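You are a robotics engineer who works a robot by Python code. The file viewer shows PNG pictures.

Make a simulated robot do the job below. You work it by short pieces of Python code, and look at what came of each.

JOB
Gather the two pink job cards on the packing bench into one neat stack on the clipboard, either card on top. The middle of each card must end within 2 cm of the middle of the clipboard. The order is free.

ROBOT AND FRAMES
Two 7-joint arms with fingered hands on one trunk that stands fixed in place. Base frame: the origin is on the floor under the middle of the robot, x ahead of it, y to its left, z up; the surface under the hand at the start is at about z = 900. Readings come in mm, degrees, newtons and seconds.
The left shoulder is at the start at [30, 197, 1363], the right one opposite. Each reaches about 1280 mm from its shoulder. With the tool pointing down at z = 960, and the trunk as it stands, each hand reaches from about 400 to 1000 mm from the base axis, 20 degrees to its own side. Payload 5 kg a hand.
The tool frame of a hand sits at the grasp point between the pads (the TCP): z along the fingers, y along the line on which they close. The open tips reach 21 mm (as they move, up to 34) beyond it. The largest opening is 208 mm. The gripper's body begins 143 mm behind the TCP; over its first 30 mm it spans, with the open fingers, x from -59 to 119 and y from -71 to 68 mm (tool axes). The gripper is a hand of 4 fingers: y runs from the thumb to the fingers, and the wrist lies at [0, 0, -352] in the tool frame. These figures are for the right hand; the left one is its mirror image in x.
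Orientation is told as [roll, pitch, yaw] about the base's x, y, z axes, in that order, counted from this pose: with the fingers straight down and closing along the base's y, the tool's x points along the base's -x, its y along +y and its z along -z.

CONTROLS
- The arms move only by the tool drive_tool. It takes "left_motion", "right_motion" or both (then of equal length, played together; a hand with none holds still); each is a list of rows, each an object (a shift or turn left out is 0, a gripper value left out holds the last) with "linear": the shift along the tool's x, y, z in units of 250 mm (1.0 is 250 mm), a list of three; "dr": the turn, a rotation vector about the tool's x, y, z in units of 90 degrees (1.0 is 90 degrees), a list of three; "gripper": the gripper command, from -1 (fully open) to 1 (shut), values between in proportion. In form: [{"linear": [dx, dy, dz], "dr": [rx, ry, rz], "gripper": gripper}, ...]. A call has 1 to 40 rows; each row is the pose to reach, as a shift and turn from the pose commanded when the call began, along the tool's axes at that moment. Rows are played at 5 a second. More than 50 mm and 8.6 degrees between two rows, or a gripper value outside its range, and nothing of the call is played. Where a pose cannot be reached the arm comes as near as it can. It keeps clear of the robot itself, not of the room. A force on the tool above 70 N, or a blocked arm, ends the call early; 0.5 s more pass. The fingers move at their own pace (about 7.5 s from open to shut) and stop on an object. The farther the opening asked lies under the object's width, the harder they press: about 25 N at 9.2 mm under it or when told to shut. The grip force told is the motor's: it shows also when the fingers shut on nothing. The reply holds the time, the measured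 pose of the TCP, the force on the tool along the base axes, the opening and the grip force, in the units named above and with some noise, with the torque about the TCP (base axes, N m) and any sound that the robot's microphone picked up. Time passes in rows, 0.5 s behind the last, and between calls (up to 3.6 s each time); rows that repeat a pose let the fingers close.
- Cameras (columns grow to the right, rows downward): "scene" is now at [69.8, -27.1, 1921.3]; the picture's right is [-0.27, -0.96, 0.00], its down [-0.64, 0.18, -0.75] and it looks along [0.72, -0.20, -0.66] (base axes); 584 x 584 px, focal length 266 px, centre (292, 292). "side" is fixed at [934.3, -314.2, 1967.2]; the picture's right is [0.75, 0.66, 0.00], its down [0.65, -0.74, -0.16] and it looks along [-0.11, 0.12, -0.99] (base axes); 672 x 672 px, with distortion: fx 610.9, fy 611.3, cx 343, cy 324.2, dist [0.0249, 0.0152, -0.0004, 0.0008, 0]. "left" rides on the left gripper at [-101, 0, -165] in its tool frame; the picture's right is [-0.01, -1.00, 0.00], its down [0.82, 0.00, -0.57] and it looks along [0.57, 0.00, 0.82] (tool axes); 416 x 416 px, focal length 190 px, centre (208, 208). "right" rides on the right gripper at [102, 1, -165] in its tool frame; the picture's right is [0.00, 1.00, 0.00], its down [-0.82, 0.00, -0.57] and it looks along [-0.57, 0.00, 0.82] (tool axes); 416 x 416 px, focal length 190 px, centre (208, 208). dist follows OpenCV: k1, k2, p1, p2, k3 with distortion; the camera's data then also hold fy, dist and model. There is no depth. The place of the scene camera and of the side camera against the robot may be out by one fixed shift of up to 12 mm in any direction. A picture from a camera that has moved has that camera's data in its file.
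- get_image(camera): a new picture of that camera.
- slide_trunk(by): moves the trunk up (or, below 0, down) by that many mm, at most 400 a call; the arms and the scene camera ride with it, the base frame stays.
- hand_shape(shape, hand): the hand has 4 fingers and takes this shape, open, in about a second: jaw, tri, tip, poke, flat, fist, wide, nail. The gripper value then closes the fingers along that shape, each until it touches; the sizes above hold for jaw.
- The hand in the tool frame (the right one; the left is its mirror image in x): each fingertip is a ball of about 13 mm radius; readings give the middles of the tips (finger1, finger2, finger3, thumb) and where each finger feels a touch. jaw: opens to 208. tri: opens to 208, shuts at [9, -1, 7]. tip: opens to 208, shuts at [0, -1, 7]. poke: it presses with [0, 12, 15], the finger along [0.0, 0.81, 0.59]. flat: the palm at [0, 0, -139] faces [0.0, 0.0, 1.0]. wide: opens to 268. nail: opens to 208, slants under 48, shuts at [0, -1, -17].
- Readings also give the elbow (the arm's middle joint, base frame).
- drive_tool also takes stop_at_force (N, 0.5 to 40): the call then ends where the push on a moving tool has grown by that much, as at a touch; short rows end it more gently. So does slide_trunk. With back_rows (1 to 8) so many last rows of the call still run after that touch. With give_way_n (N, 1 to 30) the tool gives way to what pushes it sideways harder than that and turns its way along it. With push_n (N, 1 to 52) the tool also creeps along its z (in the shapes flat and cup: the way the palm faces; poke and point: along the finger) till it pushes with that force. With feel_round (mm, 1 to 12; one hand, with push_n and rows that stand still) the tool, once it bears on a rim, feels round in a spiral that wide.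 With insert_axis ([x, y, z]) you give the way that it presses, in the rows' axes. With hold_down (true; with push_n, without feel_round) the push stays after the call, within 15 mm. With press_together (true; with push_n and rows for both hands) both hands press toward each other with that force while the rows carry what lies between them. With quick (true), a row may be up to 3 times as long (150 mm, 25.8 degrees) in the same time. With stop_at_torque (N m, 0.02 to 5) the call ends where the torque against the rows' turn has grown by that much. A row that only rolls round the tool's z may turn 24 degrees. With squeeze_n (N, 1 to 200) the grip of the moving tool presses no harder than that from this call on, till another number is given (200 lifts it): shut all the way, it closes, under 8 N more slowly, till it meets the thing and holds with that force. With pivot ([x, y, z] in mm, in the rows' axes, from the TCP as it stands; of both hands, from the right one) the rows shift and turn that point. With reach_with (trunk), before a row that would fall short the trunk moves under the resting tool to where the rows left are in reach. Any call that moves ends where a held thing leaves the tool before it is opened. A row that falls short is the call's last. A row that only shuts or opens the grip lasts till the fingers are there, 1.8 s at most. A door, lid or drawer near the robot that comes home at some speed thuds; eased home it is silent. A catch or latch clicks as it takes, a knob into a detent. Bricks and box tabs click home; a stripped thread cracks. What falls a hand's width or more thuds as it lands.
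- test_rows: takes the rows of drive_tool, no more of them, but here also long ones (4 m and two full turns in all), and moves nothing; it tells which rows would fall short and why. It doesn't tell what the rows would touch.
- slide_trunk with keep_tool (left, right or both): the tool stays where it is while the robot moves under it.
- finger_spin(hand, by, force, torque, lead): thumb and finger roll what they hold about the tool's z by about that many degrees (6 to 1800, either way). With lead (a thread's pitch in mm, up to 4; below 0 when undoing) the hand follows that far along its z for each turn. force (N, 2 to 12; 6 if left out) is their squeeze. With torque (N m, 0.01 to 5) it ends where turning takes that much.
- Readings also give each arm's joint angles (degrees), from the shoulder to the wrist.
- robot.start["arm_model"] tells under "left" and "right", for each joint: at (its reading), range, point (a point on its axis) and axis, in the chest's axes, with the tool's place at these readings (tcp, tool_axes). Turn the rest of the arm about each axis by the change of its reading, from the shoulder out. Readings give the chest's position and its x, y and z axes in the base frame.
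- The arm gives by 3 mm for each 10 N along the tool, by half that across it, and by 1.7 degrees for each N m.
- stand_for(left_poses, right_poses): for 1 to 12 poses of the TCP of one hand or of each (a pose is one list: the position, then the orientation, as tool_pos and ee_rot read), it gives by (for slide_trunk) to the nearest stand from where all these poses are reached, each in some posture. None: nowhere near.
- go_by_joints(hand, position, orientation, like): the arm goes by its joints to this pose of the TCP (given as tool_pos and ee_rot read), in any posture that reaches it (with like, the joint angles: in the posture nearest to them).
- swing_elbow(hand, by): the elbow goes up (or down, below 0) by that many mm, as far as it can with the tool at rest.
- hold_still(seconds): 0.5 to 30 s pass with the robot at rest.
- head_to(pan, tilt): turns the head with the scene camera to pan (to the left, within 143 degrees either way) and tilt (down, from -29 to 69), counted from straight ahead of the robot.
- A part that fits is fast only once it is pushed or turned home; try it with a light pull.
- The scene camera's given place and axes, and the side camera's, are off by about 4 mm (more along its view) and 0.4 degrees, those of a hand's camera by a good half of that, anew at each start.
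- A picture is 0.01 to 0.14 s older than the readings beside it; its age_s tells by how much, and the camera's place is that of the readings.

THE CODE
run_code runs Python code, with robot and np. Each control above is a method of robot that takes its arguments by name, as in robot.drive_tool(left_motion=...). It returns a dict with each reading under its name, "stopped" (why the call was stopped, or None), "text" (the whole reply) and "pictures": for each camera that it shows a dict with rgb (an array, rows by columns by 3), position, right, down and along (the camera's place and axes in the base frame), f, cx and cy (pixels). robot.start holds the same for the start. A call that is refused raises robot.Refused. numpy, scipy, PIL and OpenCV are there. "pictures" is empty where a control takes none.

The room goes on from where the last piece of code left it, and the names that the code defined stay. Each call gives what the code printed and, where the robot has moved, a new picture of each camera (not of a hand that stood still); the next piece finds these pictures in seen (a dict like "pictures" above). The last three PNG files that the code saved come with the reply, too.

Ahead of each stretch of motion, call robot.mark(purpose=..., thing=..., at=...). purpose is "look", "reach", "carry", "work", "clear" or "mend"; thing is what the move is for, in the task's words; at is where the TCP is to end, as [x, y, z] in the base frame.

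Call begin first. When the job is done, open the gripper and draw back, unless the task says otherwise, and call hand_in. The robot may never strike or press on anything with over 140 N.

Request:
begin()

```text
The code runs in /workdir/runs/start0.
time_s: 0.0
left_tool_pos: [772.6, 192.6, 1181.2]
left_ee_rot: [0.0, 0.1, 0.0]
left_ft_force: [0.3, 0.1, -0.3]
left_ft_torque: [-0.04, -0.03, -0.02]
left_opening: 207.8
left_grasp_force: 0.0
left_shape: jaw
left_fingertips: [[-37.2, 117.3, 8.3], [-0.4, 117.1, 8.0], [37.7, 116.9, 7.4], [0.3, -119.9, 5.7]]
left_joint angles: [-9.7, 39.0, -7.4, 80.9, -17.4, 62.6, 102.3]
left_elbow: [362.3, 265.4, 1701.4]
right_tool_pos: [791.8, -443.7, 1134.8]
right_ee_rot: [0.2, 0.0, 0.0]
right_ft_force: [0.7, 0.6, 0.9]
right_ft_torque: [-0.01, 0.03, 0.01]
right_opening: 207.9
right_grasp_force: 0.2
right_shape: jaw
right_fingertips: [[37.1, 115.8, 8.1], [0.3, 116.7, 8.3], [-36.6, 116.2, 9.0], [0.4, -119.1, 6.3]]
right_joint angles: [9.0, 42.1, -8.9, 69.7, -14.9, 63.7, -99.3]
right_elbow: [375.5, -367.0, 1650.9]
trunk travel left (down, up): [-215.0, 275.0]
chest position: [6.1, -0.1, 1360.7]
chest axes: [[1.0, 0.0004, -0.0047], [-0.0004, 1.0, 0.0007], [0.0047, -0.0007, 1.0]]
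head pan, tilt: [-15.9, 41.4]
at 0 s; pictures: scene, right, left, side
```

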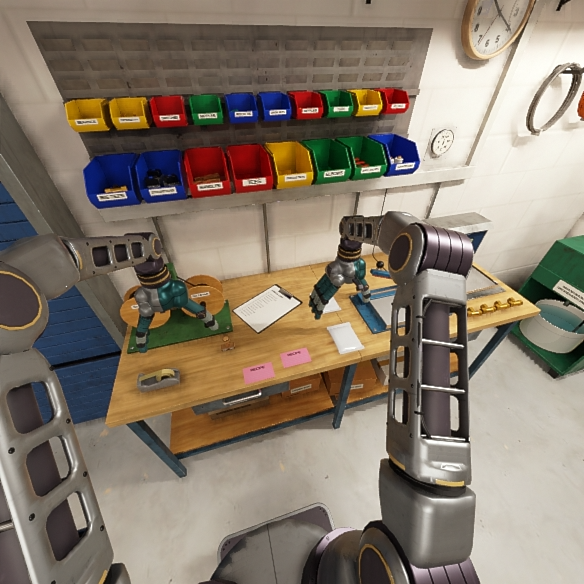

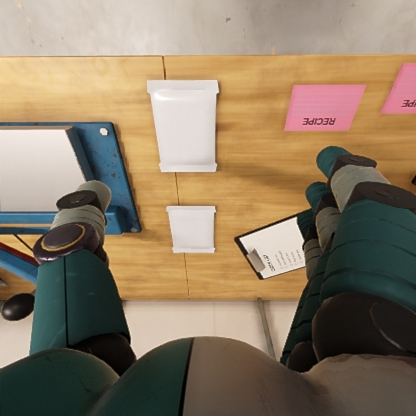

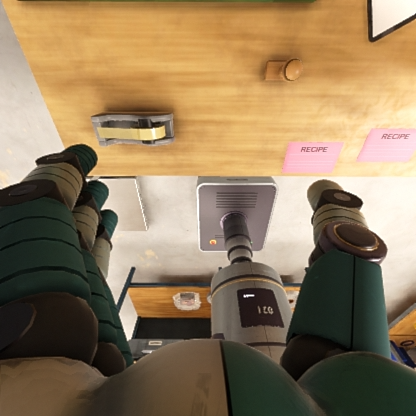

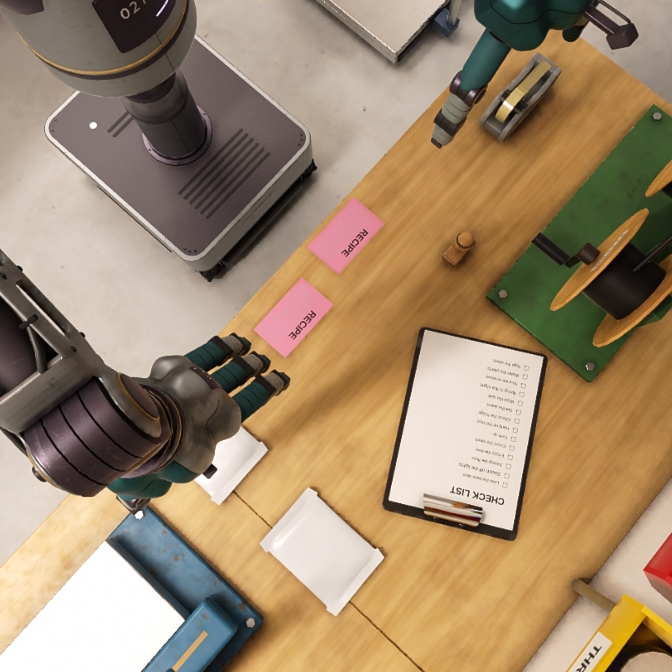

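```python
import cv2, json
from PIL import Image
S=robot.start
print(S.keys())
P=S['pictures']
for k,v in P.items():
    print(k,{a:(b if a!='rgb' else b.shape) for a,b in v.items()})
print(json.dumps(S['arm_model'],default=str)[:4000])
def crop(pic,box,scale,name):
    im=Image.fromarray(pic['rgb']).crop(box); im=im.resize((im.width*scale,im.height*scale),Image.BICUBIC); im.save(name)
crop(P['side'],(220,170,420,380),5,'a.png')
crop(P['side'],(360,300,580,560),4,'b.png')
crop(P['scene'],(200,260,380,440),6,'c.png')
```

```text
dict_keys(['stopped', 'text', 'time_s', 'left_tool_pos', 'left_ee_rot', 'left_ft_force', 'left_ft_torque', 'left_opening', 'left_grasp_force', 'left_shape', 'left_fingertips', 'left_joint angles', 'left_elbow', 'right_tool_pos', 'right_ee_rot', 'right_ft_force', 'right_ft_torque', 'right_opening', 'right_grasp_force', 'right_shape', 'right_fingertips', 'right_joint angles', 'right_elbow', 'trunk travel left (down, up)', 'chest position', 'chest axes', 'head pan, tilt', 'pictures', 'arm_model'])
scene {'position': array([  69.8,  -27.1, 1921.3]), 'right': array([-2.734e-01, -9.619e-01,  6.000e-04]), 'down': array([-0.6396,  0.1813, -0.747 ]), 'along': array([ 0.7185, -0.2046, -0.6648]), 'f': 265.5, 'cx': 292.0, 'cy': 292.0, 'age_s': 0.085, 'rgb': (584, 584, 3)}
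right {'position': array([ 690.7, -442.9, 1298.9]), 'right': array([0.0045, 1.    , 0.0017]), 'down': array([ 0.8216, -0.0046,  0.57  ]), 'along': array([ 0.57  , -0.0012, -0.8216]), 'f': 189.6, 'cx': 208.0, 'cy': 208.0, 'age_s': 0.071, 'rgb': (416, 416, 3)}
left {'position': array([ 874. ,  191.8, 1346.3]), 'right': array([ 5.6e-03, -1.0e+00, -5.0e-04]), 'down': array([-0.82  , -0.0049,  0.5724]), 'along': array([-0.5724, -0.0028, -0.82  ]), 'f': 189.6, 'cx': 208.0, 'cy': 208.0, 'age_s': 0.081, 'rgb': (416, 416, 3)}
side {'position': array([ 934.3, -314.2, 1967.2]), 'right': array([0.749 , 0.6626, 0.    ]), 'down': array([ 0.6536, -0.7388, -0.164 ]), 'along': array([-0.1086,  0.1228, -0.9865]), 'f': 610.9, 'cx': 343.0, 'cy': 324.2, 'fy': 611.3, 'dist': array([ 0.0249,  0.0152, -0.0004,  0.0008,  0.    ]), 'model': 'radial', 'age_s': 0.083, 'rgb': (672, 672, 3)}
{"left": {"at": [-9.73, 38.99, -7.36, 80.92, -17.39, 62.62, 102.28], "range": [[-129.0, 129.0], [-84.0, 118.0], [-147.0, 147.0], [2.0, 147.0], [-164.0, 164.0], [-115.0, 115.0], [-172.0, 172.0]], "point": [[24.3, 136.7, -165.5], [23.5, 197.9, 1.7], [112.0, 221.9, 112.1], [352.3, 268.5, 344.7], [496.3, 250.4, 317.5], [758.1, 193.6, 181.7], [758.7, 193.5, 111.7]], "axis": [[-0.0044, 0.3436, 0.9391], [0.1705, 0.9256, -0.3379], [-0.6165, -0.1672, -0.7694], [0.0707, 0.9615, -0.2656], [-0.8716, 0.1891, 0.4522], [0.2125, 0.9772, 0.001], [-0.0086, 0.0008, 1.0]], "slides": [false, false, false, false, false, false, false], "tcp": [761.1, 193.3, -170.4], "tool_axes": [[-1.0, -0.0003, -0.0086], [-0.0003, 1.0, -0.0008], [0.0086, -0.0008, -1.0]]}, "right": {"at": [8.96, 42.07, -8.91, 69.68, -14.86, 63.73, -99.33], "range": [[-129.0, 129.0], [-84.0, 118.0], [-147.0, 147.0], [2.0, 147.0], [-164.0, 164.0], [-115.0, 115.0], [-172.0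, 172.0]], "point": [[24.3, -135.0, -165.3], [23.5, -195.9, 2.0], [118.1, -246.4, 97.4], [369.0, -365.4, 289.5], [510.7, -399.8, 265.5], [777.5, -443.4, 134.8], [778.1, -443.4, 64.8]], "axis": [[0.0044, 0.3422, -0.9396], [0.1542, 0.9282, 0.3388], [0.6588, -0.3521, 0.6649], [0.2663, 0.9356, 0.2316], [0.8886, -0.1453, -0.4351], [0.1617, 0.9868, 0.0008], [0.0084, -0.0006, -1.0]], "slides": [false, false, false, false, false, false, false], "tcp": [780.5, -443.6, -217.3], "tool_axes": [[-1.0, -0.0004, -0.0084], [-0.0004, 1.0, -0.0006], [0.0084, -0.0006, -1.0]]}}
at 0 s; pictures: a.png, b.png, c.png
```

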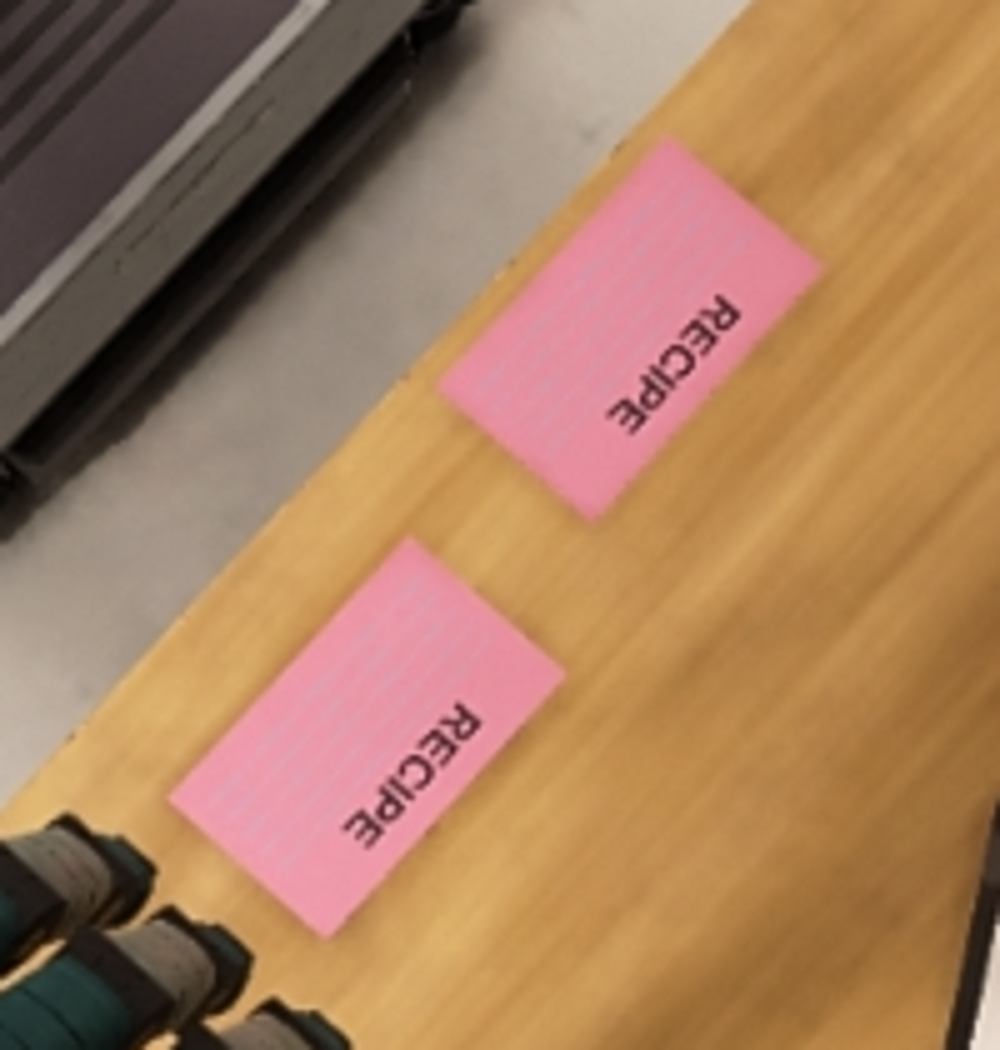

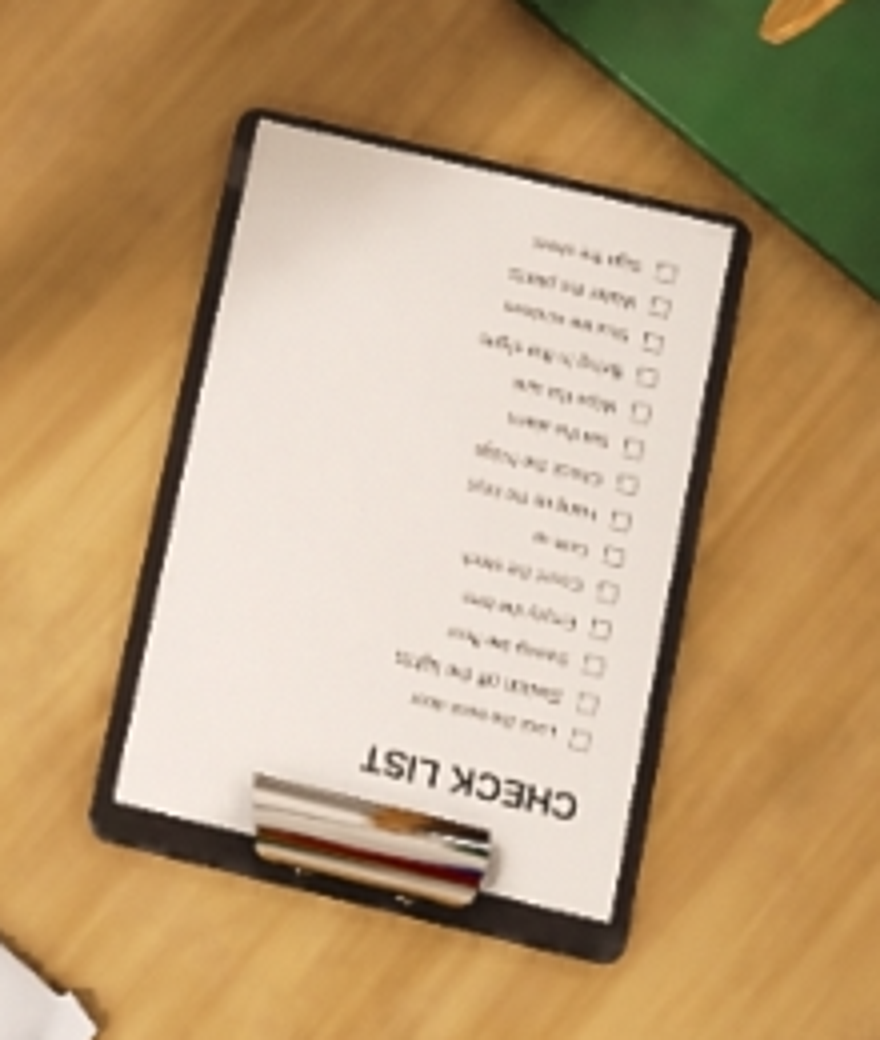

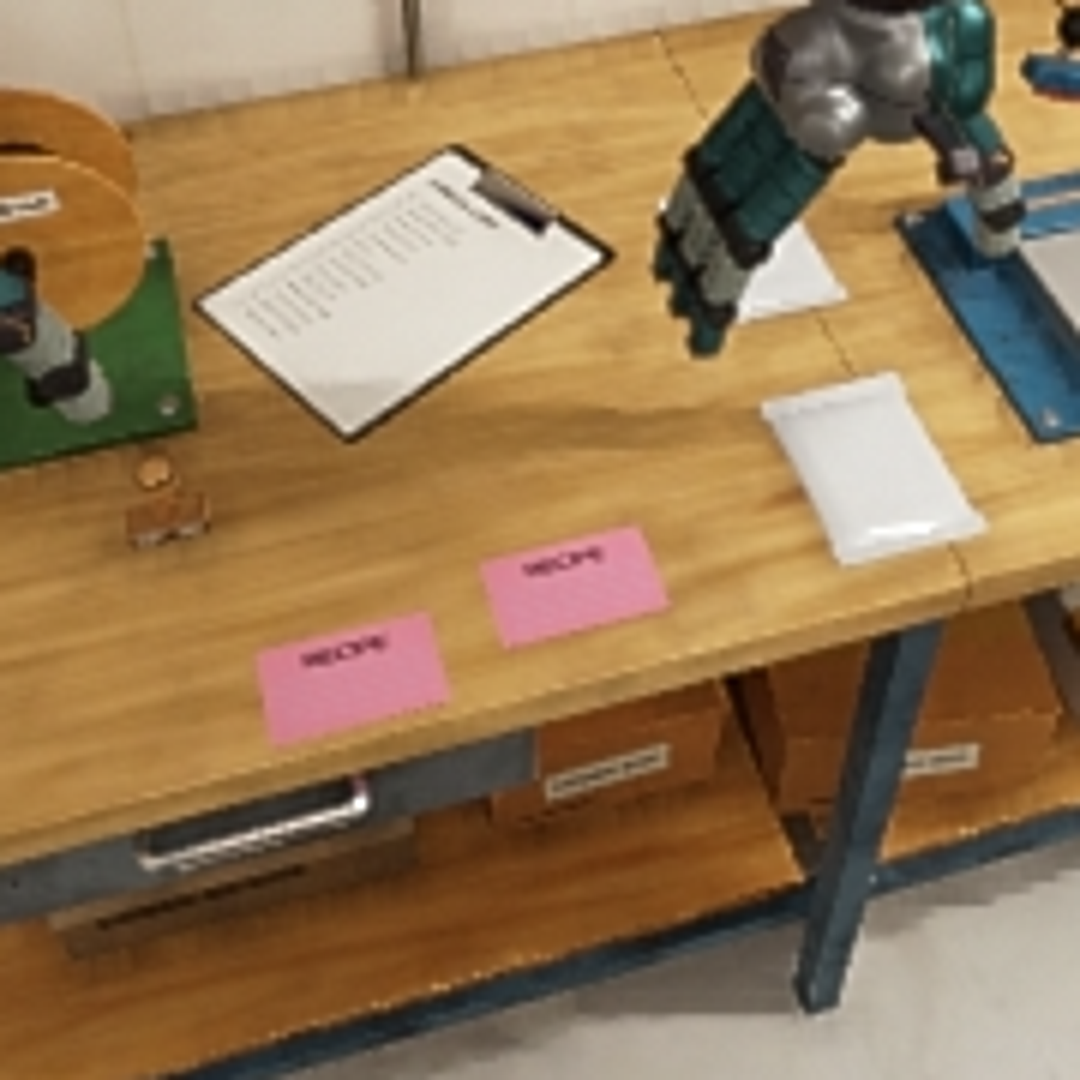

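```python
from scipy.spatial.transform import Rotation as Rot, Slerp
np.set_printoptions(precision=1,suppress=True,linewidth=160)
def ray(pic,u,v):
    fx=pic['f']; fy=pic.get('fy',fx)
    if 'dist' in pic:
        K=np.array([[fx,0,pic['cx']],[0,fy,pic['cy']],[0,0,1.]])
        x,y=cv2.undistortPoints(np.array([[[u,v]]],float),K,np.array(pic['dist']))[0,0]
    else: x,y=(u-pic['cx'])/fx,(v-pic['cy'])/fy
    d=x*np.array(pic['right'])+y*np.array(pic['down'])+np.array(pic['along'])
    return np.array(pic['position']),d/np.linalg.norm(d)
def onz(pic,u,v,z=900):
    o,d=ray(pic,u,v); return o+d*(z-o[2])/d[2]
def proj(pic,p):
    q=np.array(p,float)-pic['position']; c=np.array([q@pic['right'],q@pic['down'],q@pic['along']])
    fx=pic['f']; fy=pic.get('fy',fx)
    K=np.array([[fx,0,pic['cx']],[0,fy,pic['cy']],[0,0,1.]])
    return cv2.projectPoints(c[None],np.zeros(3),np.zeros(3),K,np.array(pic.get('dist',np.zeros(5))))[0][0,0]
def tri(rays):
    A=np.zeros((3,3));b=np.zeros(3)
    for o,d in rays:
        M=np.eye(3)-np.outer(d,d);A+=M;b+=M@o
    p=np.linalg.solve(A,b)
    return p,[np.linalg.norm(np.cross(p-o,d)) for o,d in rays]
def pinkmask(rgb,s=4):
    im=cv2.resize(rgb,None,fx=s,fy=s,interpolation=cv2.INTER_CUBIC).astype(float)
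    r,g,b=im[...,0],im[...,1],im[...,2]
    return ((b-g>-18)&(r-g>42)&(r>120)&(b>0.45*r)).astype(np.uint8)
def cards(pic,minarea=200):
    s=4;m=pinkmask(pic['rgb'],s)
    m=cv2.morphologyEx(m,cv2.MORPH_OPEN,np.ones((5,5)))
    cs,_=cv2.findContours(m,cv2.RETR_EXTERNAL,cv2.CHAIN_APPROX_NONE)
    return [ (c[:,0,:]+0.5)/s for c in cs if cv2.contourArea(c)>minarea*s*s]   # edge-origin pixel coords
def rect(pic,c,z=900,off=0.0):
    W=np.array([onz(pic,u-off,v-off,z) for u,v in c[::2]])
    r=cv2.minAreaRect(W[:,:2].astype(np.float32))
    return r
for k in P:
    for c in cards(P[k]):
        r=rect(P[k],c); print(k,np.array(r[0]),np.array(r[1]),round(r[2],1)); 
sd=P['side']
print('card A side',[onz(sd,220+u/5,170+v/5) for u,v in [(668,133),(826,268),(594,524),(438,386)]])
print('card B side',[onz(sd,220+u/5,170+v/5) for u,v in [(410,535),(568,675),(327,940),(167,798)]])
print('edge side',[onz(sd,220+u/5,170+v/5) for u,v in [(752,0),(400,380),(0,808)]])
cb=[onz(sd,360+u/4,300+v/4,904) for u,v in [(241,103),(755,219),(622,970),(85,835)]]
print('clip',cb,np.mean(cb,0))
sc=P['scene']
cb2=[onz(sc,200+u/6,260+v/6,904) for u,v in [(348,443),(191,302),(455,142),(617,256)]]
print('clip',cb2,np.mean(cb2,0))
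print('edge left',[onz(P['left'],u,v) for u,v in [(120,176),(300,176),(400,176)]])
print('edge right',[onz(P['right'],u,v) for u,v in [(10,56),(200,55),(400,54)]])
crop(P['right'],(200,30,416,300),4,'a.png')
crop(P['left'],(216,0,416,220),5,'b.png')
crop(P['scene'],(180,360,340,440),7,'c.png')
```

```text
scene [708.7 -60. ] [127.4  76.8] 89.8
scene [ 739.9 -235.4] [ 76.8 128. ] 0.7
right [ 742.1 -226.7] [ 77.2 129.1] 0.1
right [712.2 -81.3] [68.2 76.7] 90.0
left [711.5 -57.6] [ 74.8 123.3] 0.3
side [ 743.1 -230.1] [127.6  76.6] 89.9
side [713.  -55.5] [127.4  76.1] 90.0
card A side [array([674.4,   8.8, 900. ]), array([751.5,   8.3, 900. ]), array([ 751.7, -119.1,  900. ]), array([ 675.4, -118.2,  900. ])]
card B side [array([ 704.9, -165.9,  900. ]), array([ 781.3, -166.5,  900. ]), array([ 780.9, -293.3,  900. ]), array([ 704.6, -293.6,  900. ])]
edge side [array([663.7,  67.9, 900. ]), array([ 663.6, -125.6,  900. ]), array([ 662.9, -335.2,  900. ])]
clip [array([921.1, -93.7, 904. ]), array([1121.7,   15.3,  904. ]), array([1273.8, -267. ,  904. ]), array([1072.9, -374.1,  904. ])] [1097.3 -179.9  904. ]
clip [array([918.3, -95.8, 904. ]), array([1115.2,    9.7,  904. ]), array([1267.6, -267.7,  904. ]), array([1067.9, -373.5,  904. ])] [1092.2 -181.8  904. ]
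edge left [array([661.4, 416.9, 900. ]), array([664.1, -45.4, 900. ]), array([ 665.6, -302. ,  900. ])]
edge right [array([ 661.6, -767.5,  900. ]), array([ 661.7, -455.3,  900. ]), array([ 661.9, -127.2,  900. ])]
at 0 s; pictures: a.png, b.png, c.png
```

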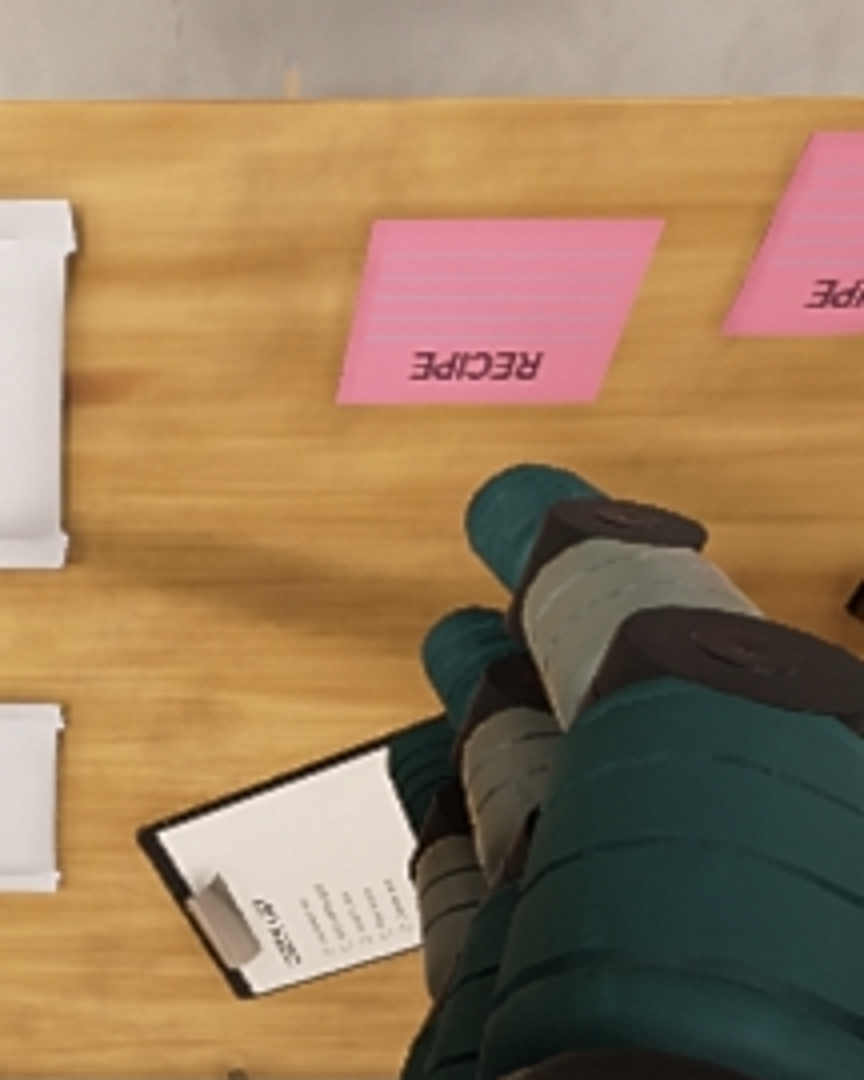

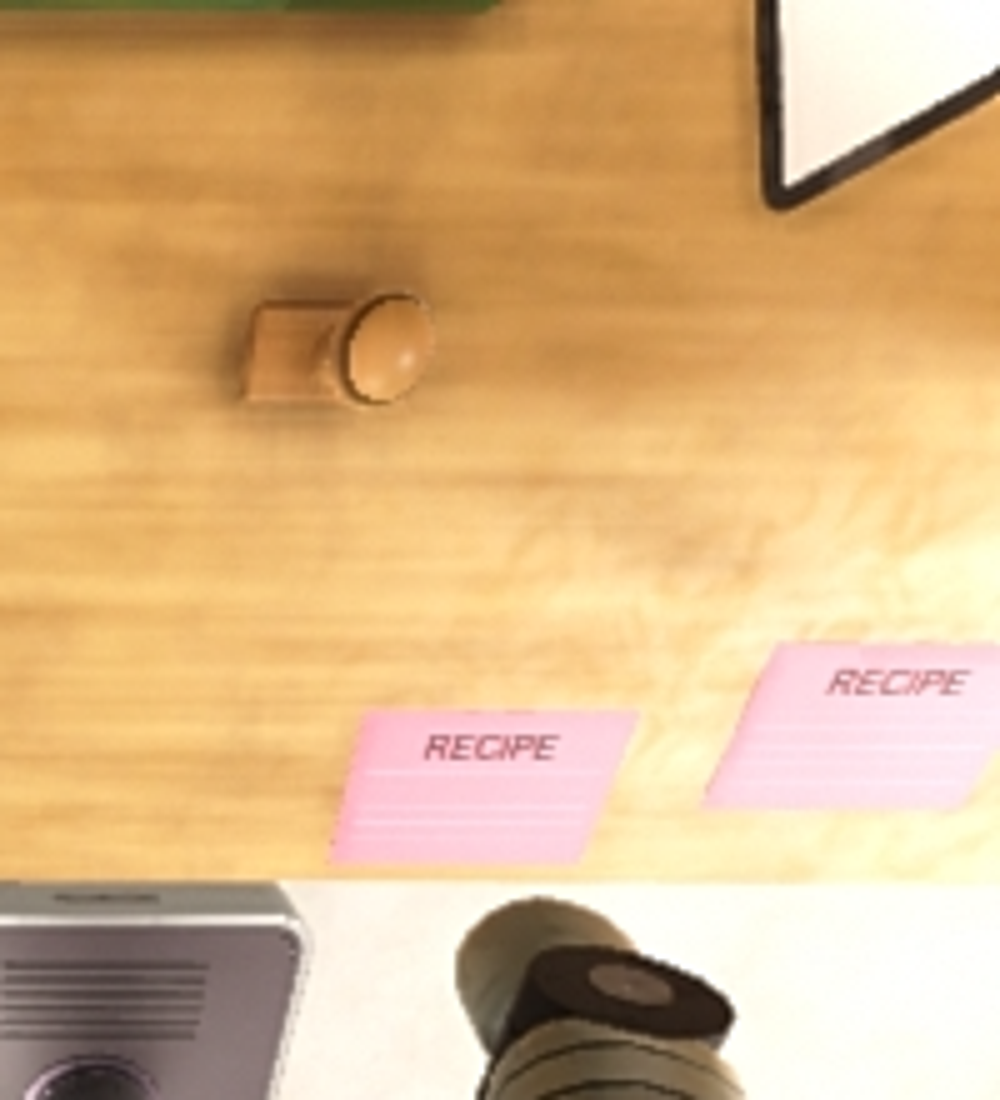

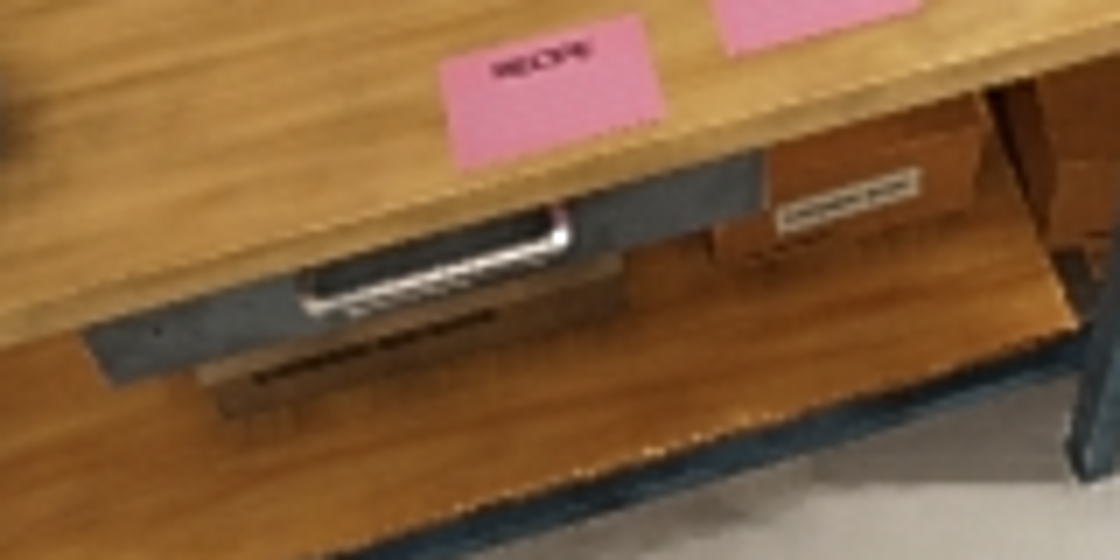

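```python
from scipy.interpolate import CubicSpline, PchipInterpolator
R0=np.diag([-1.,1,-1])
def Rof(e): return Rot.from_euler('xyz',e,degrees=True).as_matrix()@R0
def eul(R): return Rot.from_matrix(R@R0.T).as_euler('xyz',degrees=True)
def RH(phi,yaw=0): return Rof([90-phi,0,-90+yaw])   # fingers ahead/up, thumb behind/below, pitched down by phi
last=S
def cur(): return np.array(last['right_tool_pos'],float),Rof(last['right_ee_rot'])
def gof(op): return float(np.clip(1-2*op/208,-1,1))
def rows_of(poses,g=None,frm=None):
    p0,Rc=frm or cur(); out=[]
    for i,(p,R) in enumerate(poses):
        r={'linear':(Rc.T@(np.array(p)-p0)/250).tolist(),'dr':(Rot.from_matrix(Rc.T@R).as_rotvec(degrees=True)/90).tolist()}
        if g is not None: r['gripper']=float(g[i] if hasattr(g,'__len__') else g)
        out.append(r)
    return out
def bez(pts,t):
    pts=[np.array(p,float) for p in pts]
    while len(pts)>1: pts=[a+(b-a)*t for a,b in zip(pts,pts[1:])]
    return pts[0]
def ease(t): t=np.clip(t,0,1); return t*t*(3-2*t)
def curve(ctrl,R1,n,frm=None,rwin=(0,1)):
    p0,Rc=frm or cur(); sl=Slerp([0,1],Rot.from_matrix([Rc,R1]))
    return [(bez([p0]+list(ctrl),ease(i/n)),sl(float(ease((i/n-rwin[0])/(rwin[1]-rwin[0])))).as_matrix()) for i in range(1,n+1)]
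def steps(poses,frm=None):
    q=[frm or cur()]+list(poses)
    return max(np.linalg.norm(a[0]-b[0]) for a,b in zip(q,q[1:])),max(np.degrees(Rot.from_matrix(a[1].T@b[1]).magnitude()) for a,b in zip(q,q[1:]))
def show(r):
    print('stopped:',r['stopped']); print('\n'.join(l for l in r['text'].splitlines() if not l.startswith(('left_','chest axes','head'))))
def drive(poses,g=None,**kw):
    global last
    last=robot.drive_tool(right_motion=rows_of(poses,g),**kw); show(last); return last
key=[([725,-229,930],RH(96)),([650,-229,930],RH(96)),([695,-56,930],RH(96)),([650,-56,930],RH(96)),([600,-56,950],RH(50)),([590,-56,905],RH(12)),([640,-56,902],RH(12)),([700,-70,1000],RH(25,5)),([1090,-183,955],RH(50,28)),([800,-229,1020],RH(35,10)),([590,-229,905],RH(12)),([640,-229,902],RH(12))]
key=[(np.array(p,float),R) for p,R in key]
r=robot.test_rows(right_motion=rows_of(key)); print(r['text'])
print(robot.stand_for(right_poses=[list(p)+list(eul(R)) for p,R in key])['text'])
```

```text
every row is in reach
right fingertips at the last pose, as now bent (base frame): [[671.0, -193.0, 1014.0], [671.0, -230.0, 1014.0], [671.0, -267.0, 1014.0], [619.0, -231.0, 785.0]]
by: 0.0
at 0 s; pictures: scene, side
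```

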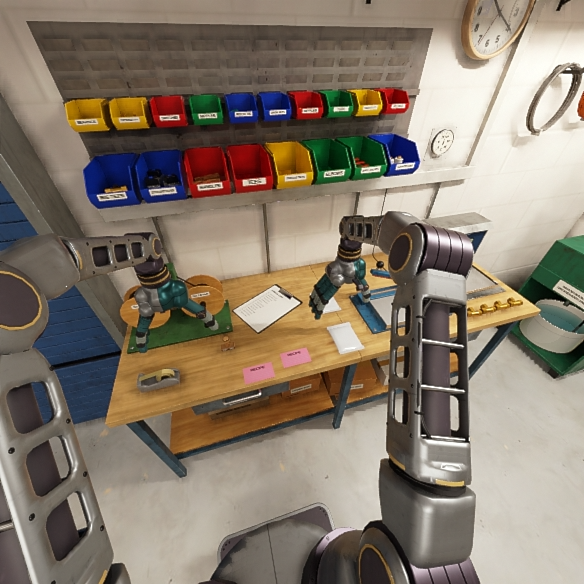

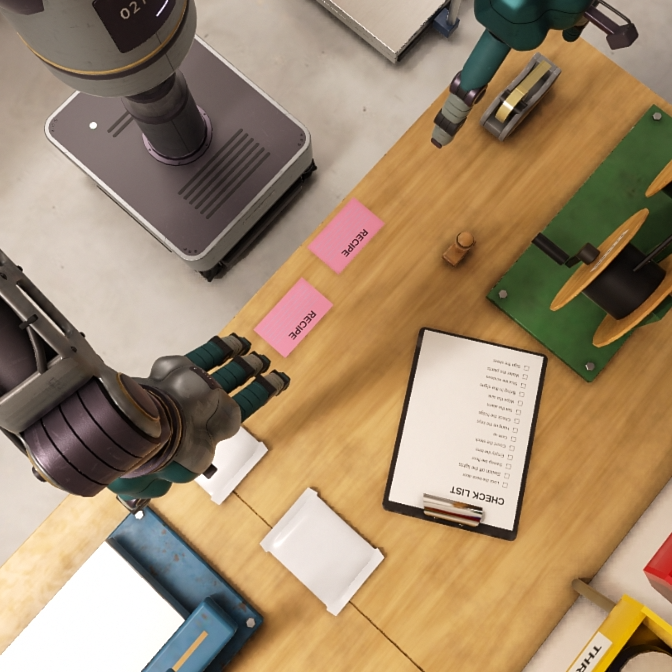

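```python
T=np.array([725.5,-229,946])
robot.mark(purpose='reach',thing='right pink job card',at=[725.5,-229,929])
ps=curve([[750,-300,1100],[725.5,-229,1040],T],RH(96),32,rwin=(0,0.8))
print(steps(ps))
r=drive(ps,gof(30))
```

```text
(np.float64(15.151786142458556), np.float64(5.277666249761123))
stopped: None
time_s: 7.3
right_tool_pos: [724.0, -230.1, 945.8]
right_ee_rot: [-6.0, -0.3, -89.9]
right_ft_force: [-0.1, -0.7, 0.3]
right_ft_torque: [0.02, -0.05, 0.01]
right_opening: 30.4
right_grasp_force: 0.0
right_shape: jaw
right_fingertips: [[37.2, 28.1, 7.9], [-0.2, 27.9, 8.0], [-37.4, 28.2, 8.5], [-0.4, -29.8, 5.7]]
right_joint angles: [-14.0, 55.9, -27.8, 86.9, 3.2, 45.5, -4.9]
right_elbow: [441.6, -202.4, 1614.4]
right joints allow a turn about the tool's z of: [210.0, -200.0]
trunk travel left (down, up): [-215.0, 275.0]
chest position: [5.5, -0.6, 1361.2]
at 7 s; pictures: scene, right, side
```

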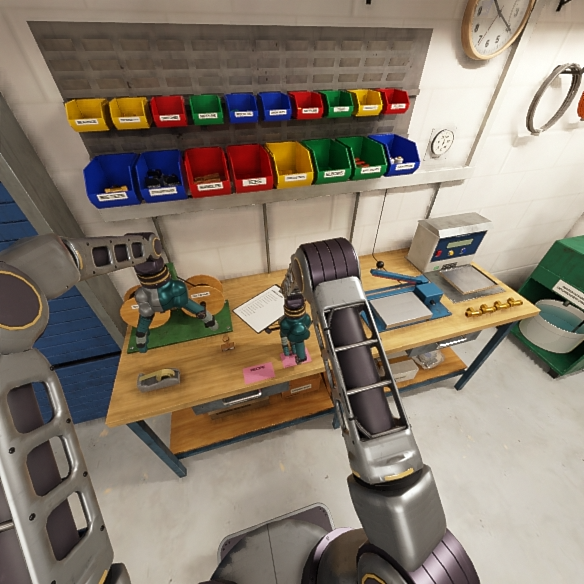

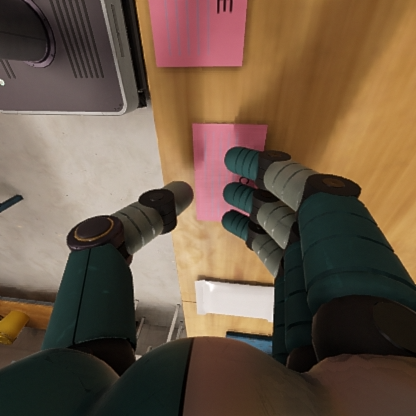

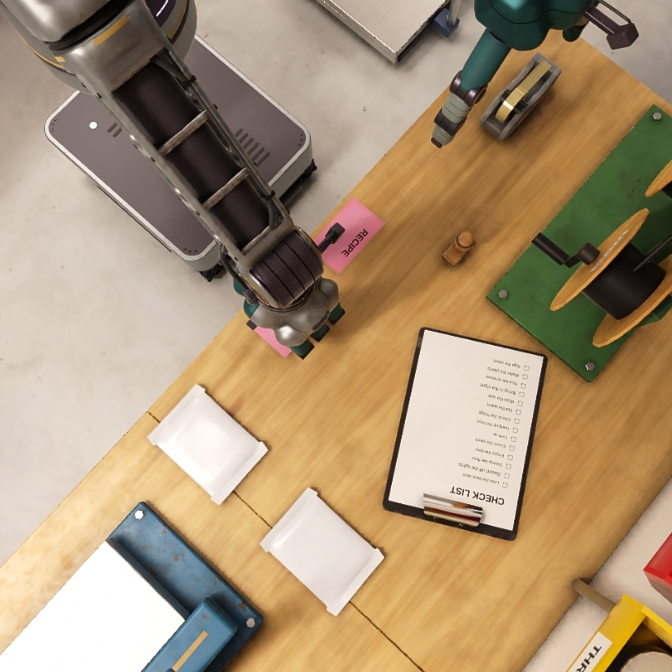

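```python
H=seen['right']; H1=H
p,R=cur()
def ontoolx(pic,u,v,x=0):
    o,d=ray(pic,u,v); o=R.T@(o-p); d=R.T@d; return o+d*(x-o[0])/d[0]
crop(H,(30,110,380,380),3,'a.png')
for n,(u,v,x) in dict(thumbtip=(178,195,0),thj1=(152,200,14),thj2=(95,231,18),f1tip=(239,160,37),f1j1=(276,157,50),f1j2=(332,184,53)).items(): print(n,ontoolx(H,u,v,x))
for t in last['right_fingertips']: print(proj(H,p+R@np.array(t)))
for z in (897,900,903):
    print(z,[onz(H,u,v,z) for u,v in [(192.5,123.5),(267,125),(196.5,220),(156,66.5),(243,66.5),(146,70),(160,170),(178,280)]])
print(tri([ray(H,192.5,123.5),ray(P['right'],200+666/4,30+219/4)]))
print(tri([ray(H,267,125),ray(P['right'],200+596/4,30+403/4)]))
print(tri([ray(H,156,66.5),ray(P['right'],200+814/4,30+131/4)]))
print(tri([ray(H,243,66.5),ray(P['right'],200+721/4,30+335/4)]))
```

```text
thumbtip [  0.  -32.3   4.9]
thj1 [ 14.  -49.1 -26.8]
thj2 [ 18.  -75.1 -71.1]
f1tip [37.  27.9  6. ]
f1j1 [ 50.   51.3 -22.7]
f1j2 [ 53.   66.1 -73.1]
[238.9 159.1]
[235.6 193.5]
[233.3 220.9]
[180.5 195. ]
897 [array([ 701.5, -170. ,  897. ]), array([ 778.4, -170.1,  897. ]), array([ 700.7, -300.2,  897. ]), array([ 669.8, -121.6,  897. ]), array([ 749.3, -122.1,  897. ]), array([ 659.7, -124.2,  897. ]), array([ 657.9, -224.4,  897. ]), array([ 658.9, -451.2,  897. ])]
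900 [array([ 702. , -169.4,  900. ]), array([ 777.9, -169.5,  900. ]), array([ 701.3, -297.8,  900. ]), array([ 670.8, -121.7,  900. ]), array([ 749.2, -122.2,  900. ]), array([ 660.9, -124.2,  900. ]), array([ 659.1, -223.1,  900. ]), array([ 660.1, -446.6,  900. ])]
903 [array([ 702.6, -168.8,  903. ]), array([ 777.4, -168.9,  903. ]), array([ 701.9, -295.3,  903. ]), array([ 671.8, -121.8,  903. ]), array([ 749.1, -122.3,  903. ]), array([ 662. , -124.3,  903. ]), array([ 660.2, -221.7,  903. ]), array([ 661.2, -442.1,  903. ])]
(array([ 703.6, -167.9,  908.1]), [np.float64(0.11181565062367829), np.float64(0.11181565062356037)])
(array([ 777.5, -167.7,  909.6]), [np.float64(1.358009805832301), np.float64(1.3580098058321444)])
(array([ 673.7, -122. ,  908.7]), [np.float64(0.0026013271228723994), np.float64(0.0026013271229487346)])
(array([ 748.9, -122.5,  910.2]), [np.float64(0.13890900354214342), np.float64(0.13890900354210228)])
at 7 s; pictures: a.png
```

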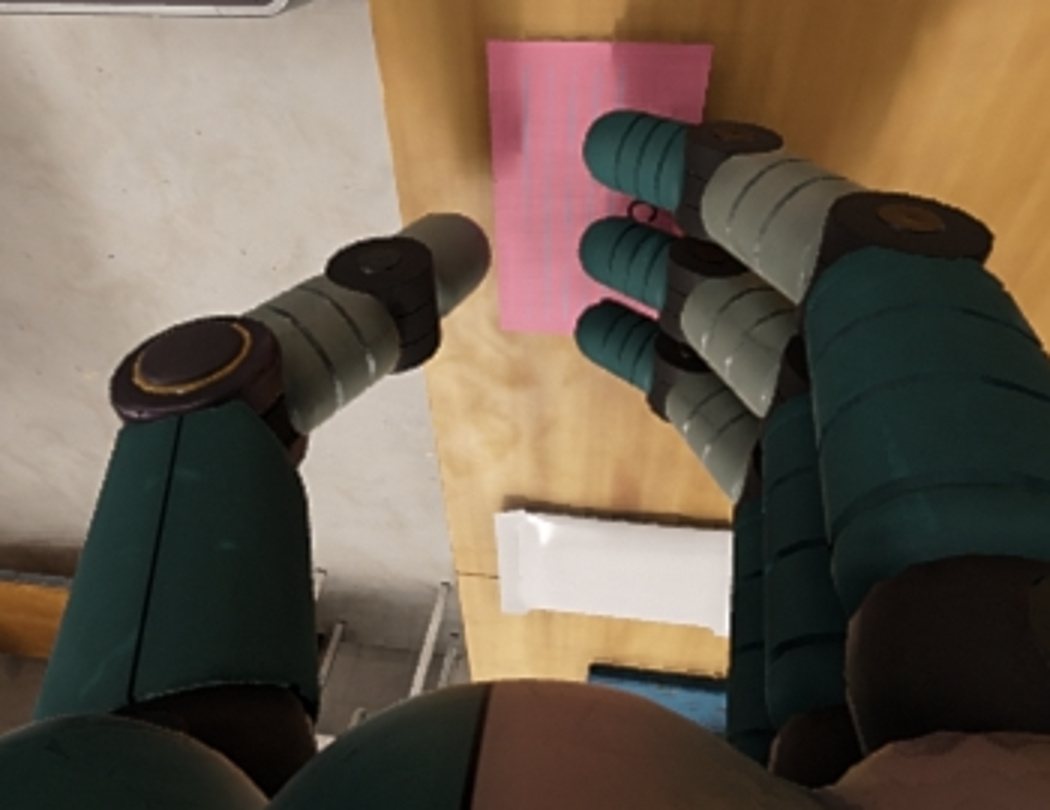

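```python
robot.mark(purpose='reach',thing='right pink job card',at=[724,-231,924])
zs=[942,938,934.5,932,930]+list(np.arange(928.5,917,-1.3))
r=drive([(np.array([724,-231,z]),RH(96)) for z in zs],stop_at_force=2.5)
```

```text
stopped: stopped in row 9 (right hand): the force on the tool changed by as much as was asked; the commanded pose now lies on the row's line, as far along as the tool got
time_s: 9.6
right_tool_pos: [724.1, -230.5, 927.9]
right_ee_rot: [-6.0, 0.2, -89.9]
right_ft_force: [-0.4, 0.4, -0.3]
right_ft_torque: [0.0, 0.01, 0.0]
right_opening: 30.4
right_grasp_force: 0.0
right_shape: jaw
right_fingertips: [[37.2, 28.1, 7.9], [-0.2, 27.9, 8.0], [-37.4, 28.2, 8.5], [-0.4, -29.8, 5.7]]
right_joint angles: [-12.8, 57.2, -27.1, 86.4, 3.5, 44.4, -5.4]
right_elbow: [447.1, -205.7, 1600.2]
right joints allow a turn about the tool's z of: [210.0, -200.0]
trunk travel left (down, up): [-215.0, 275.0]
chest position: [5.5, -0.6, 1361.2]
stopped in row 9 (right hand): the force on the tool changed by as much as was asked; the commanded pose now lies on the row's line, as far along as the tool got
at 10 s; pictures: scene, right, side
```

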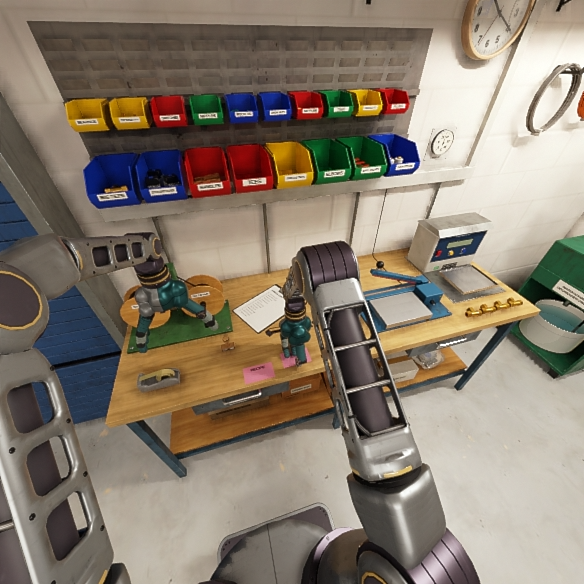

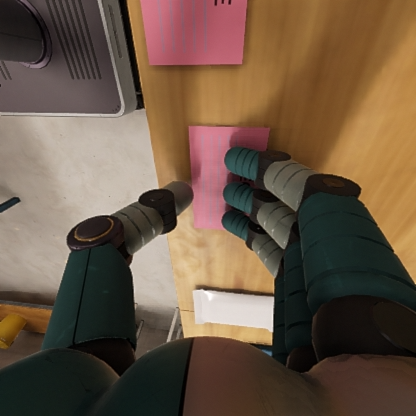

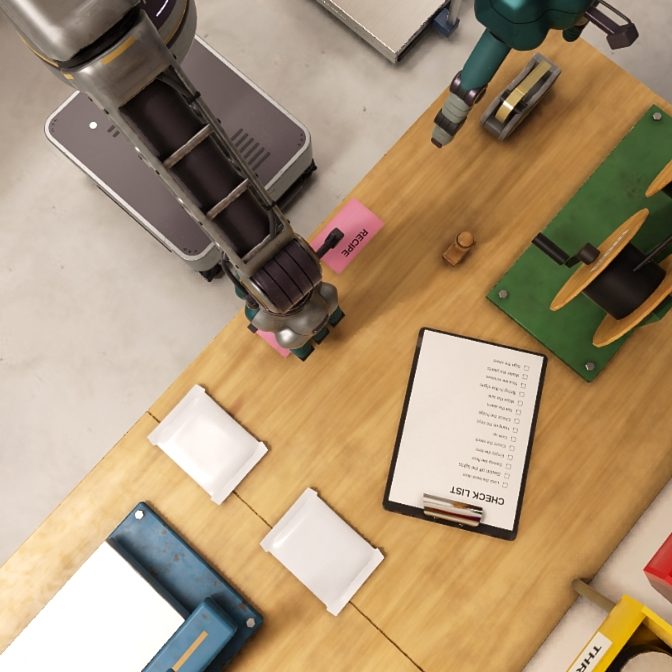

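```python
p,R=cur()
robot.mark(purpose='work',thing='right pink job card',at=list(p+[-71,0,-2]))
n=13
ps=[(p,R)]*2+[(p+np.array([-71*ease(i/n),0,0]),R) for i in range(1,n+1)]
r=drive(ps,push_n=4)
```

```text
stopped: None
time_s: 12.8
right_tool_pos: [653.7, -231.9, 926.0]
right_ee_rot: [-5.7, 0.1, -89.8]
right_ft_force: [1.2, -1.0, 4.2]
right_ft_torque: [-0.08, -0.14, 0.04]
right_opening: 30.7
right_grasp_force: 0.2
right_shape: jaw
right_fingertips: [[37.2, 28.1, 7.9], [-0.2, 27.9, 8.0], [-37.4, 28.2, 8.5], [-0.4, -29.8, 5.7]]
right_touch: [[33.6, 25.3, 22.3], [-2.6, 26.3, 23.2], [-39.1, 25.8, 23.1], -]
right_joint angles: [-14.9, 52.1, -27.9, 99.9, 2.5, 35.9, -5.2]
right_elbow: [423.7, -209.8, 1639.3]
right joints allow a turn about the tool's z of: [220.0, -210.0]
trunk travel left (down, up): [-215.0, 275.0]
chest position: [5.0, -0.6, 1361.2]
at 13 s; pictures: scene, right, side
```

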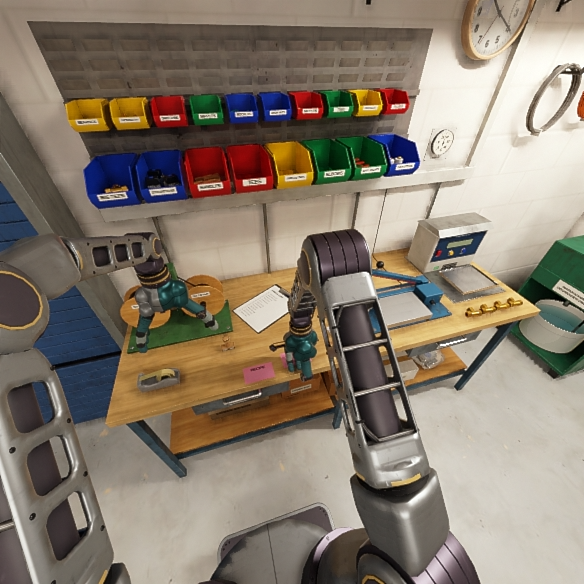

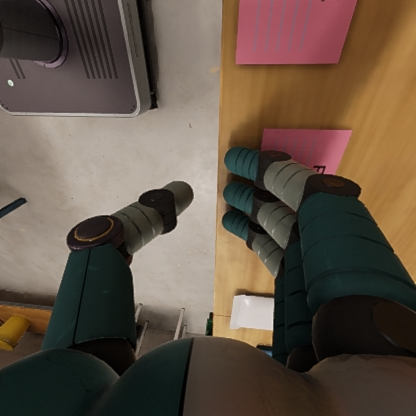

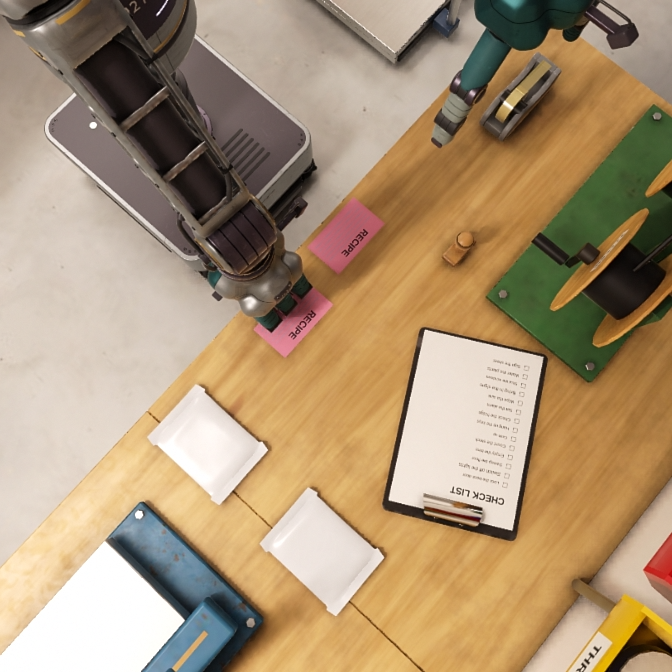

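```python
def ontool(pic,pose,u,v,x=0):
    p,R=pose;o,d=ray(pic,u,v); o=R.T@(o-p); d=R.T@d; return o+d*(x-o[0])/d[0]
ps0=(np.array(S['right_tool_pos']),Rof(S['right_ee_rot']))
crop(P['right'],(280,120,416,330),5,'a.png')
for n,(u,v,x) in dict(f1tip=(333,161,37),f1j1=(356,160.5,50),f1j2=(384,196,53),thtip=(95,196,0),thj1=(77,199,14),thj2=(63,238,18)).items(): print(n,ontool(P['right'],ps0,u,v,x))
H=seen['right']
print([onz(H,u,v,902) for u,v in [(263.5,128.5),(352,130),(236,64),(338,64),(222,20),(219,140),(215,300)]])
# drawer and its handle, seen from the head
def onx(pic,u,v,x):
    o,d=ray(pic,u,v); return o+d*(x-o[0])/d[0]
for x in (661,690):
    print(x,[onx(sc,180+u/7,360+v/7,x) for u,v in [(765,148),(765,208),(568,238),(310,305),(1020,82)]])
crop(H,(190,110,380,280),5,'b.png')
```

```text
f1tip [ 37.  115.2   3.2]
f1j1 [ 50.  109.4 -29.9]
f1j2 [ 53.   86.5 -84.9]
thtip [   0.  -116.3    4. ]
thj1 [  14.  -113.3  -24.3]
thj2 [ 18.  -90.4 -77. ]
[array([ 700.7, -167.6,  902. ]), array([ 777.2, -167.4,  902. ]), array([ 671.9, -120.3,  902. ]), array([ 748.3, -120.8,  902. ]), array([659.9, -95.1, 902. ]), array([ 660.3, -178.8,  902. ]), array([ 661.7, -462.8,  902. ])]
661 [array([ 661. , -183.4,  852.7]), array([ 661. , -182.9,  777.9]), array([661. , -54.2, 806. ]), array([661. , 106. , 807.2]), array([ 661. , -354.5,  852.5])]
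690 [array([ 690. , -191. ,  800.2]), array([ 690. , -190.5,  721.8]), array([690. , -55.6, 751.3]), array([690. , 112.5, 752.6]), array([ 690. , -370.5,  800.1])]
at 13 s; pictures: a.png, b.png
```

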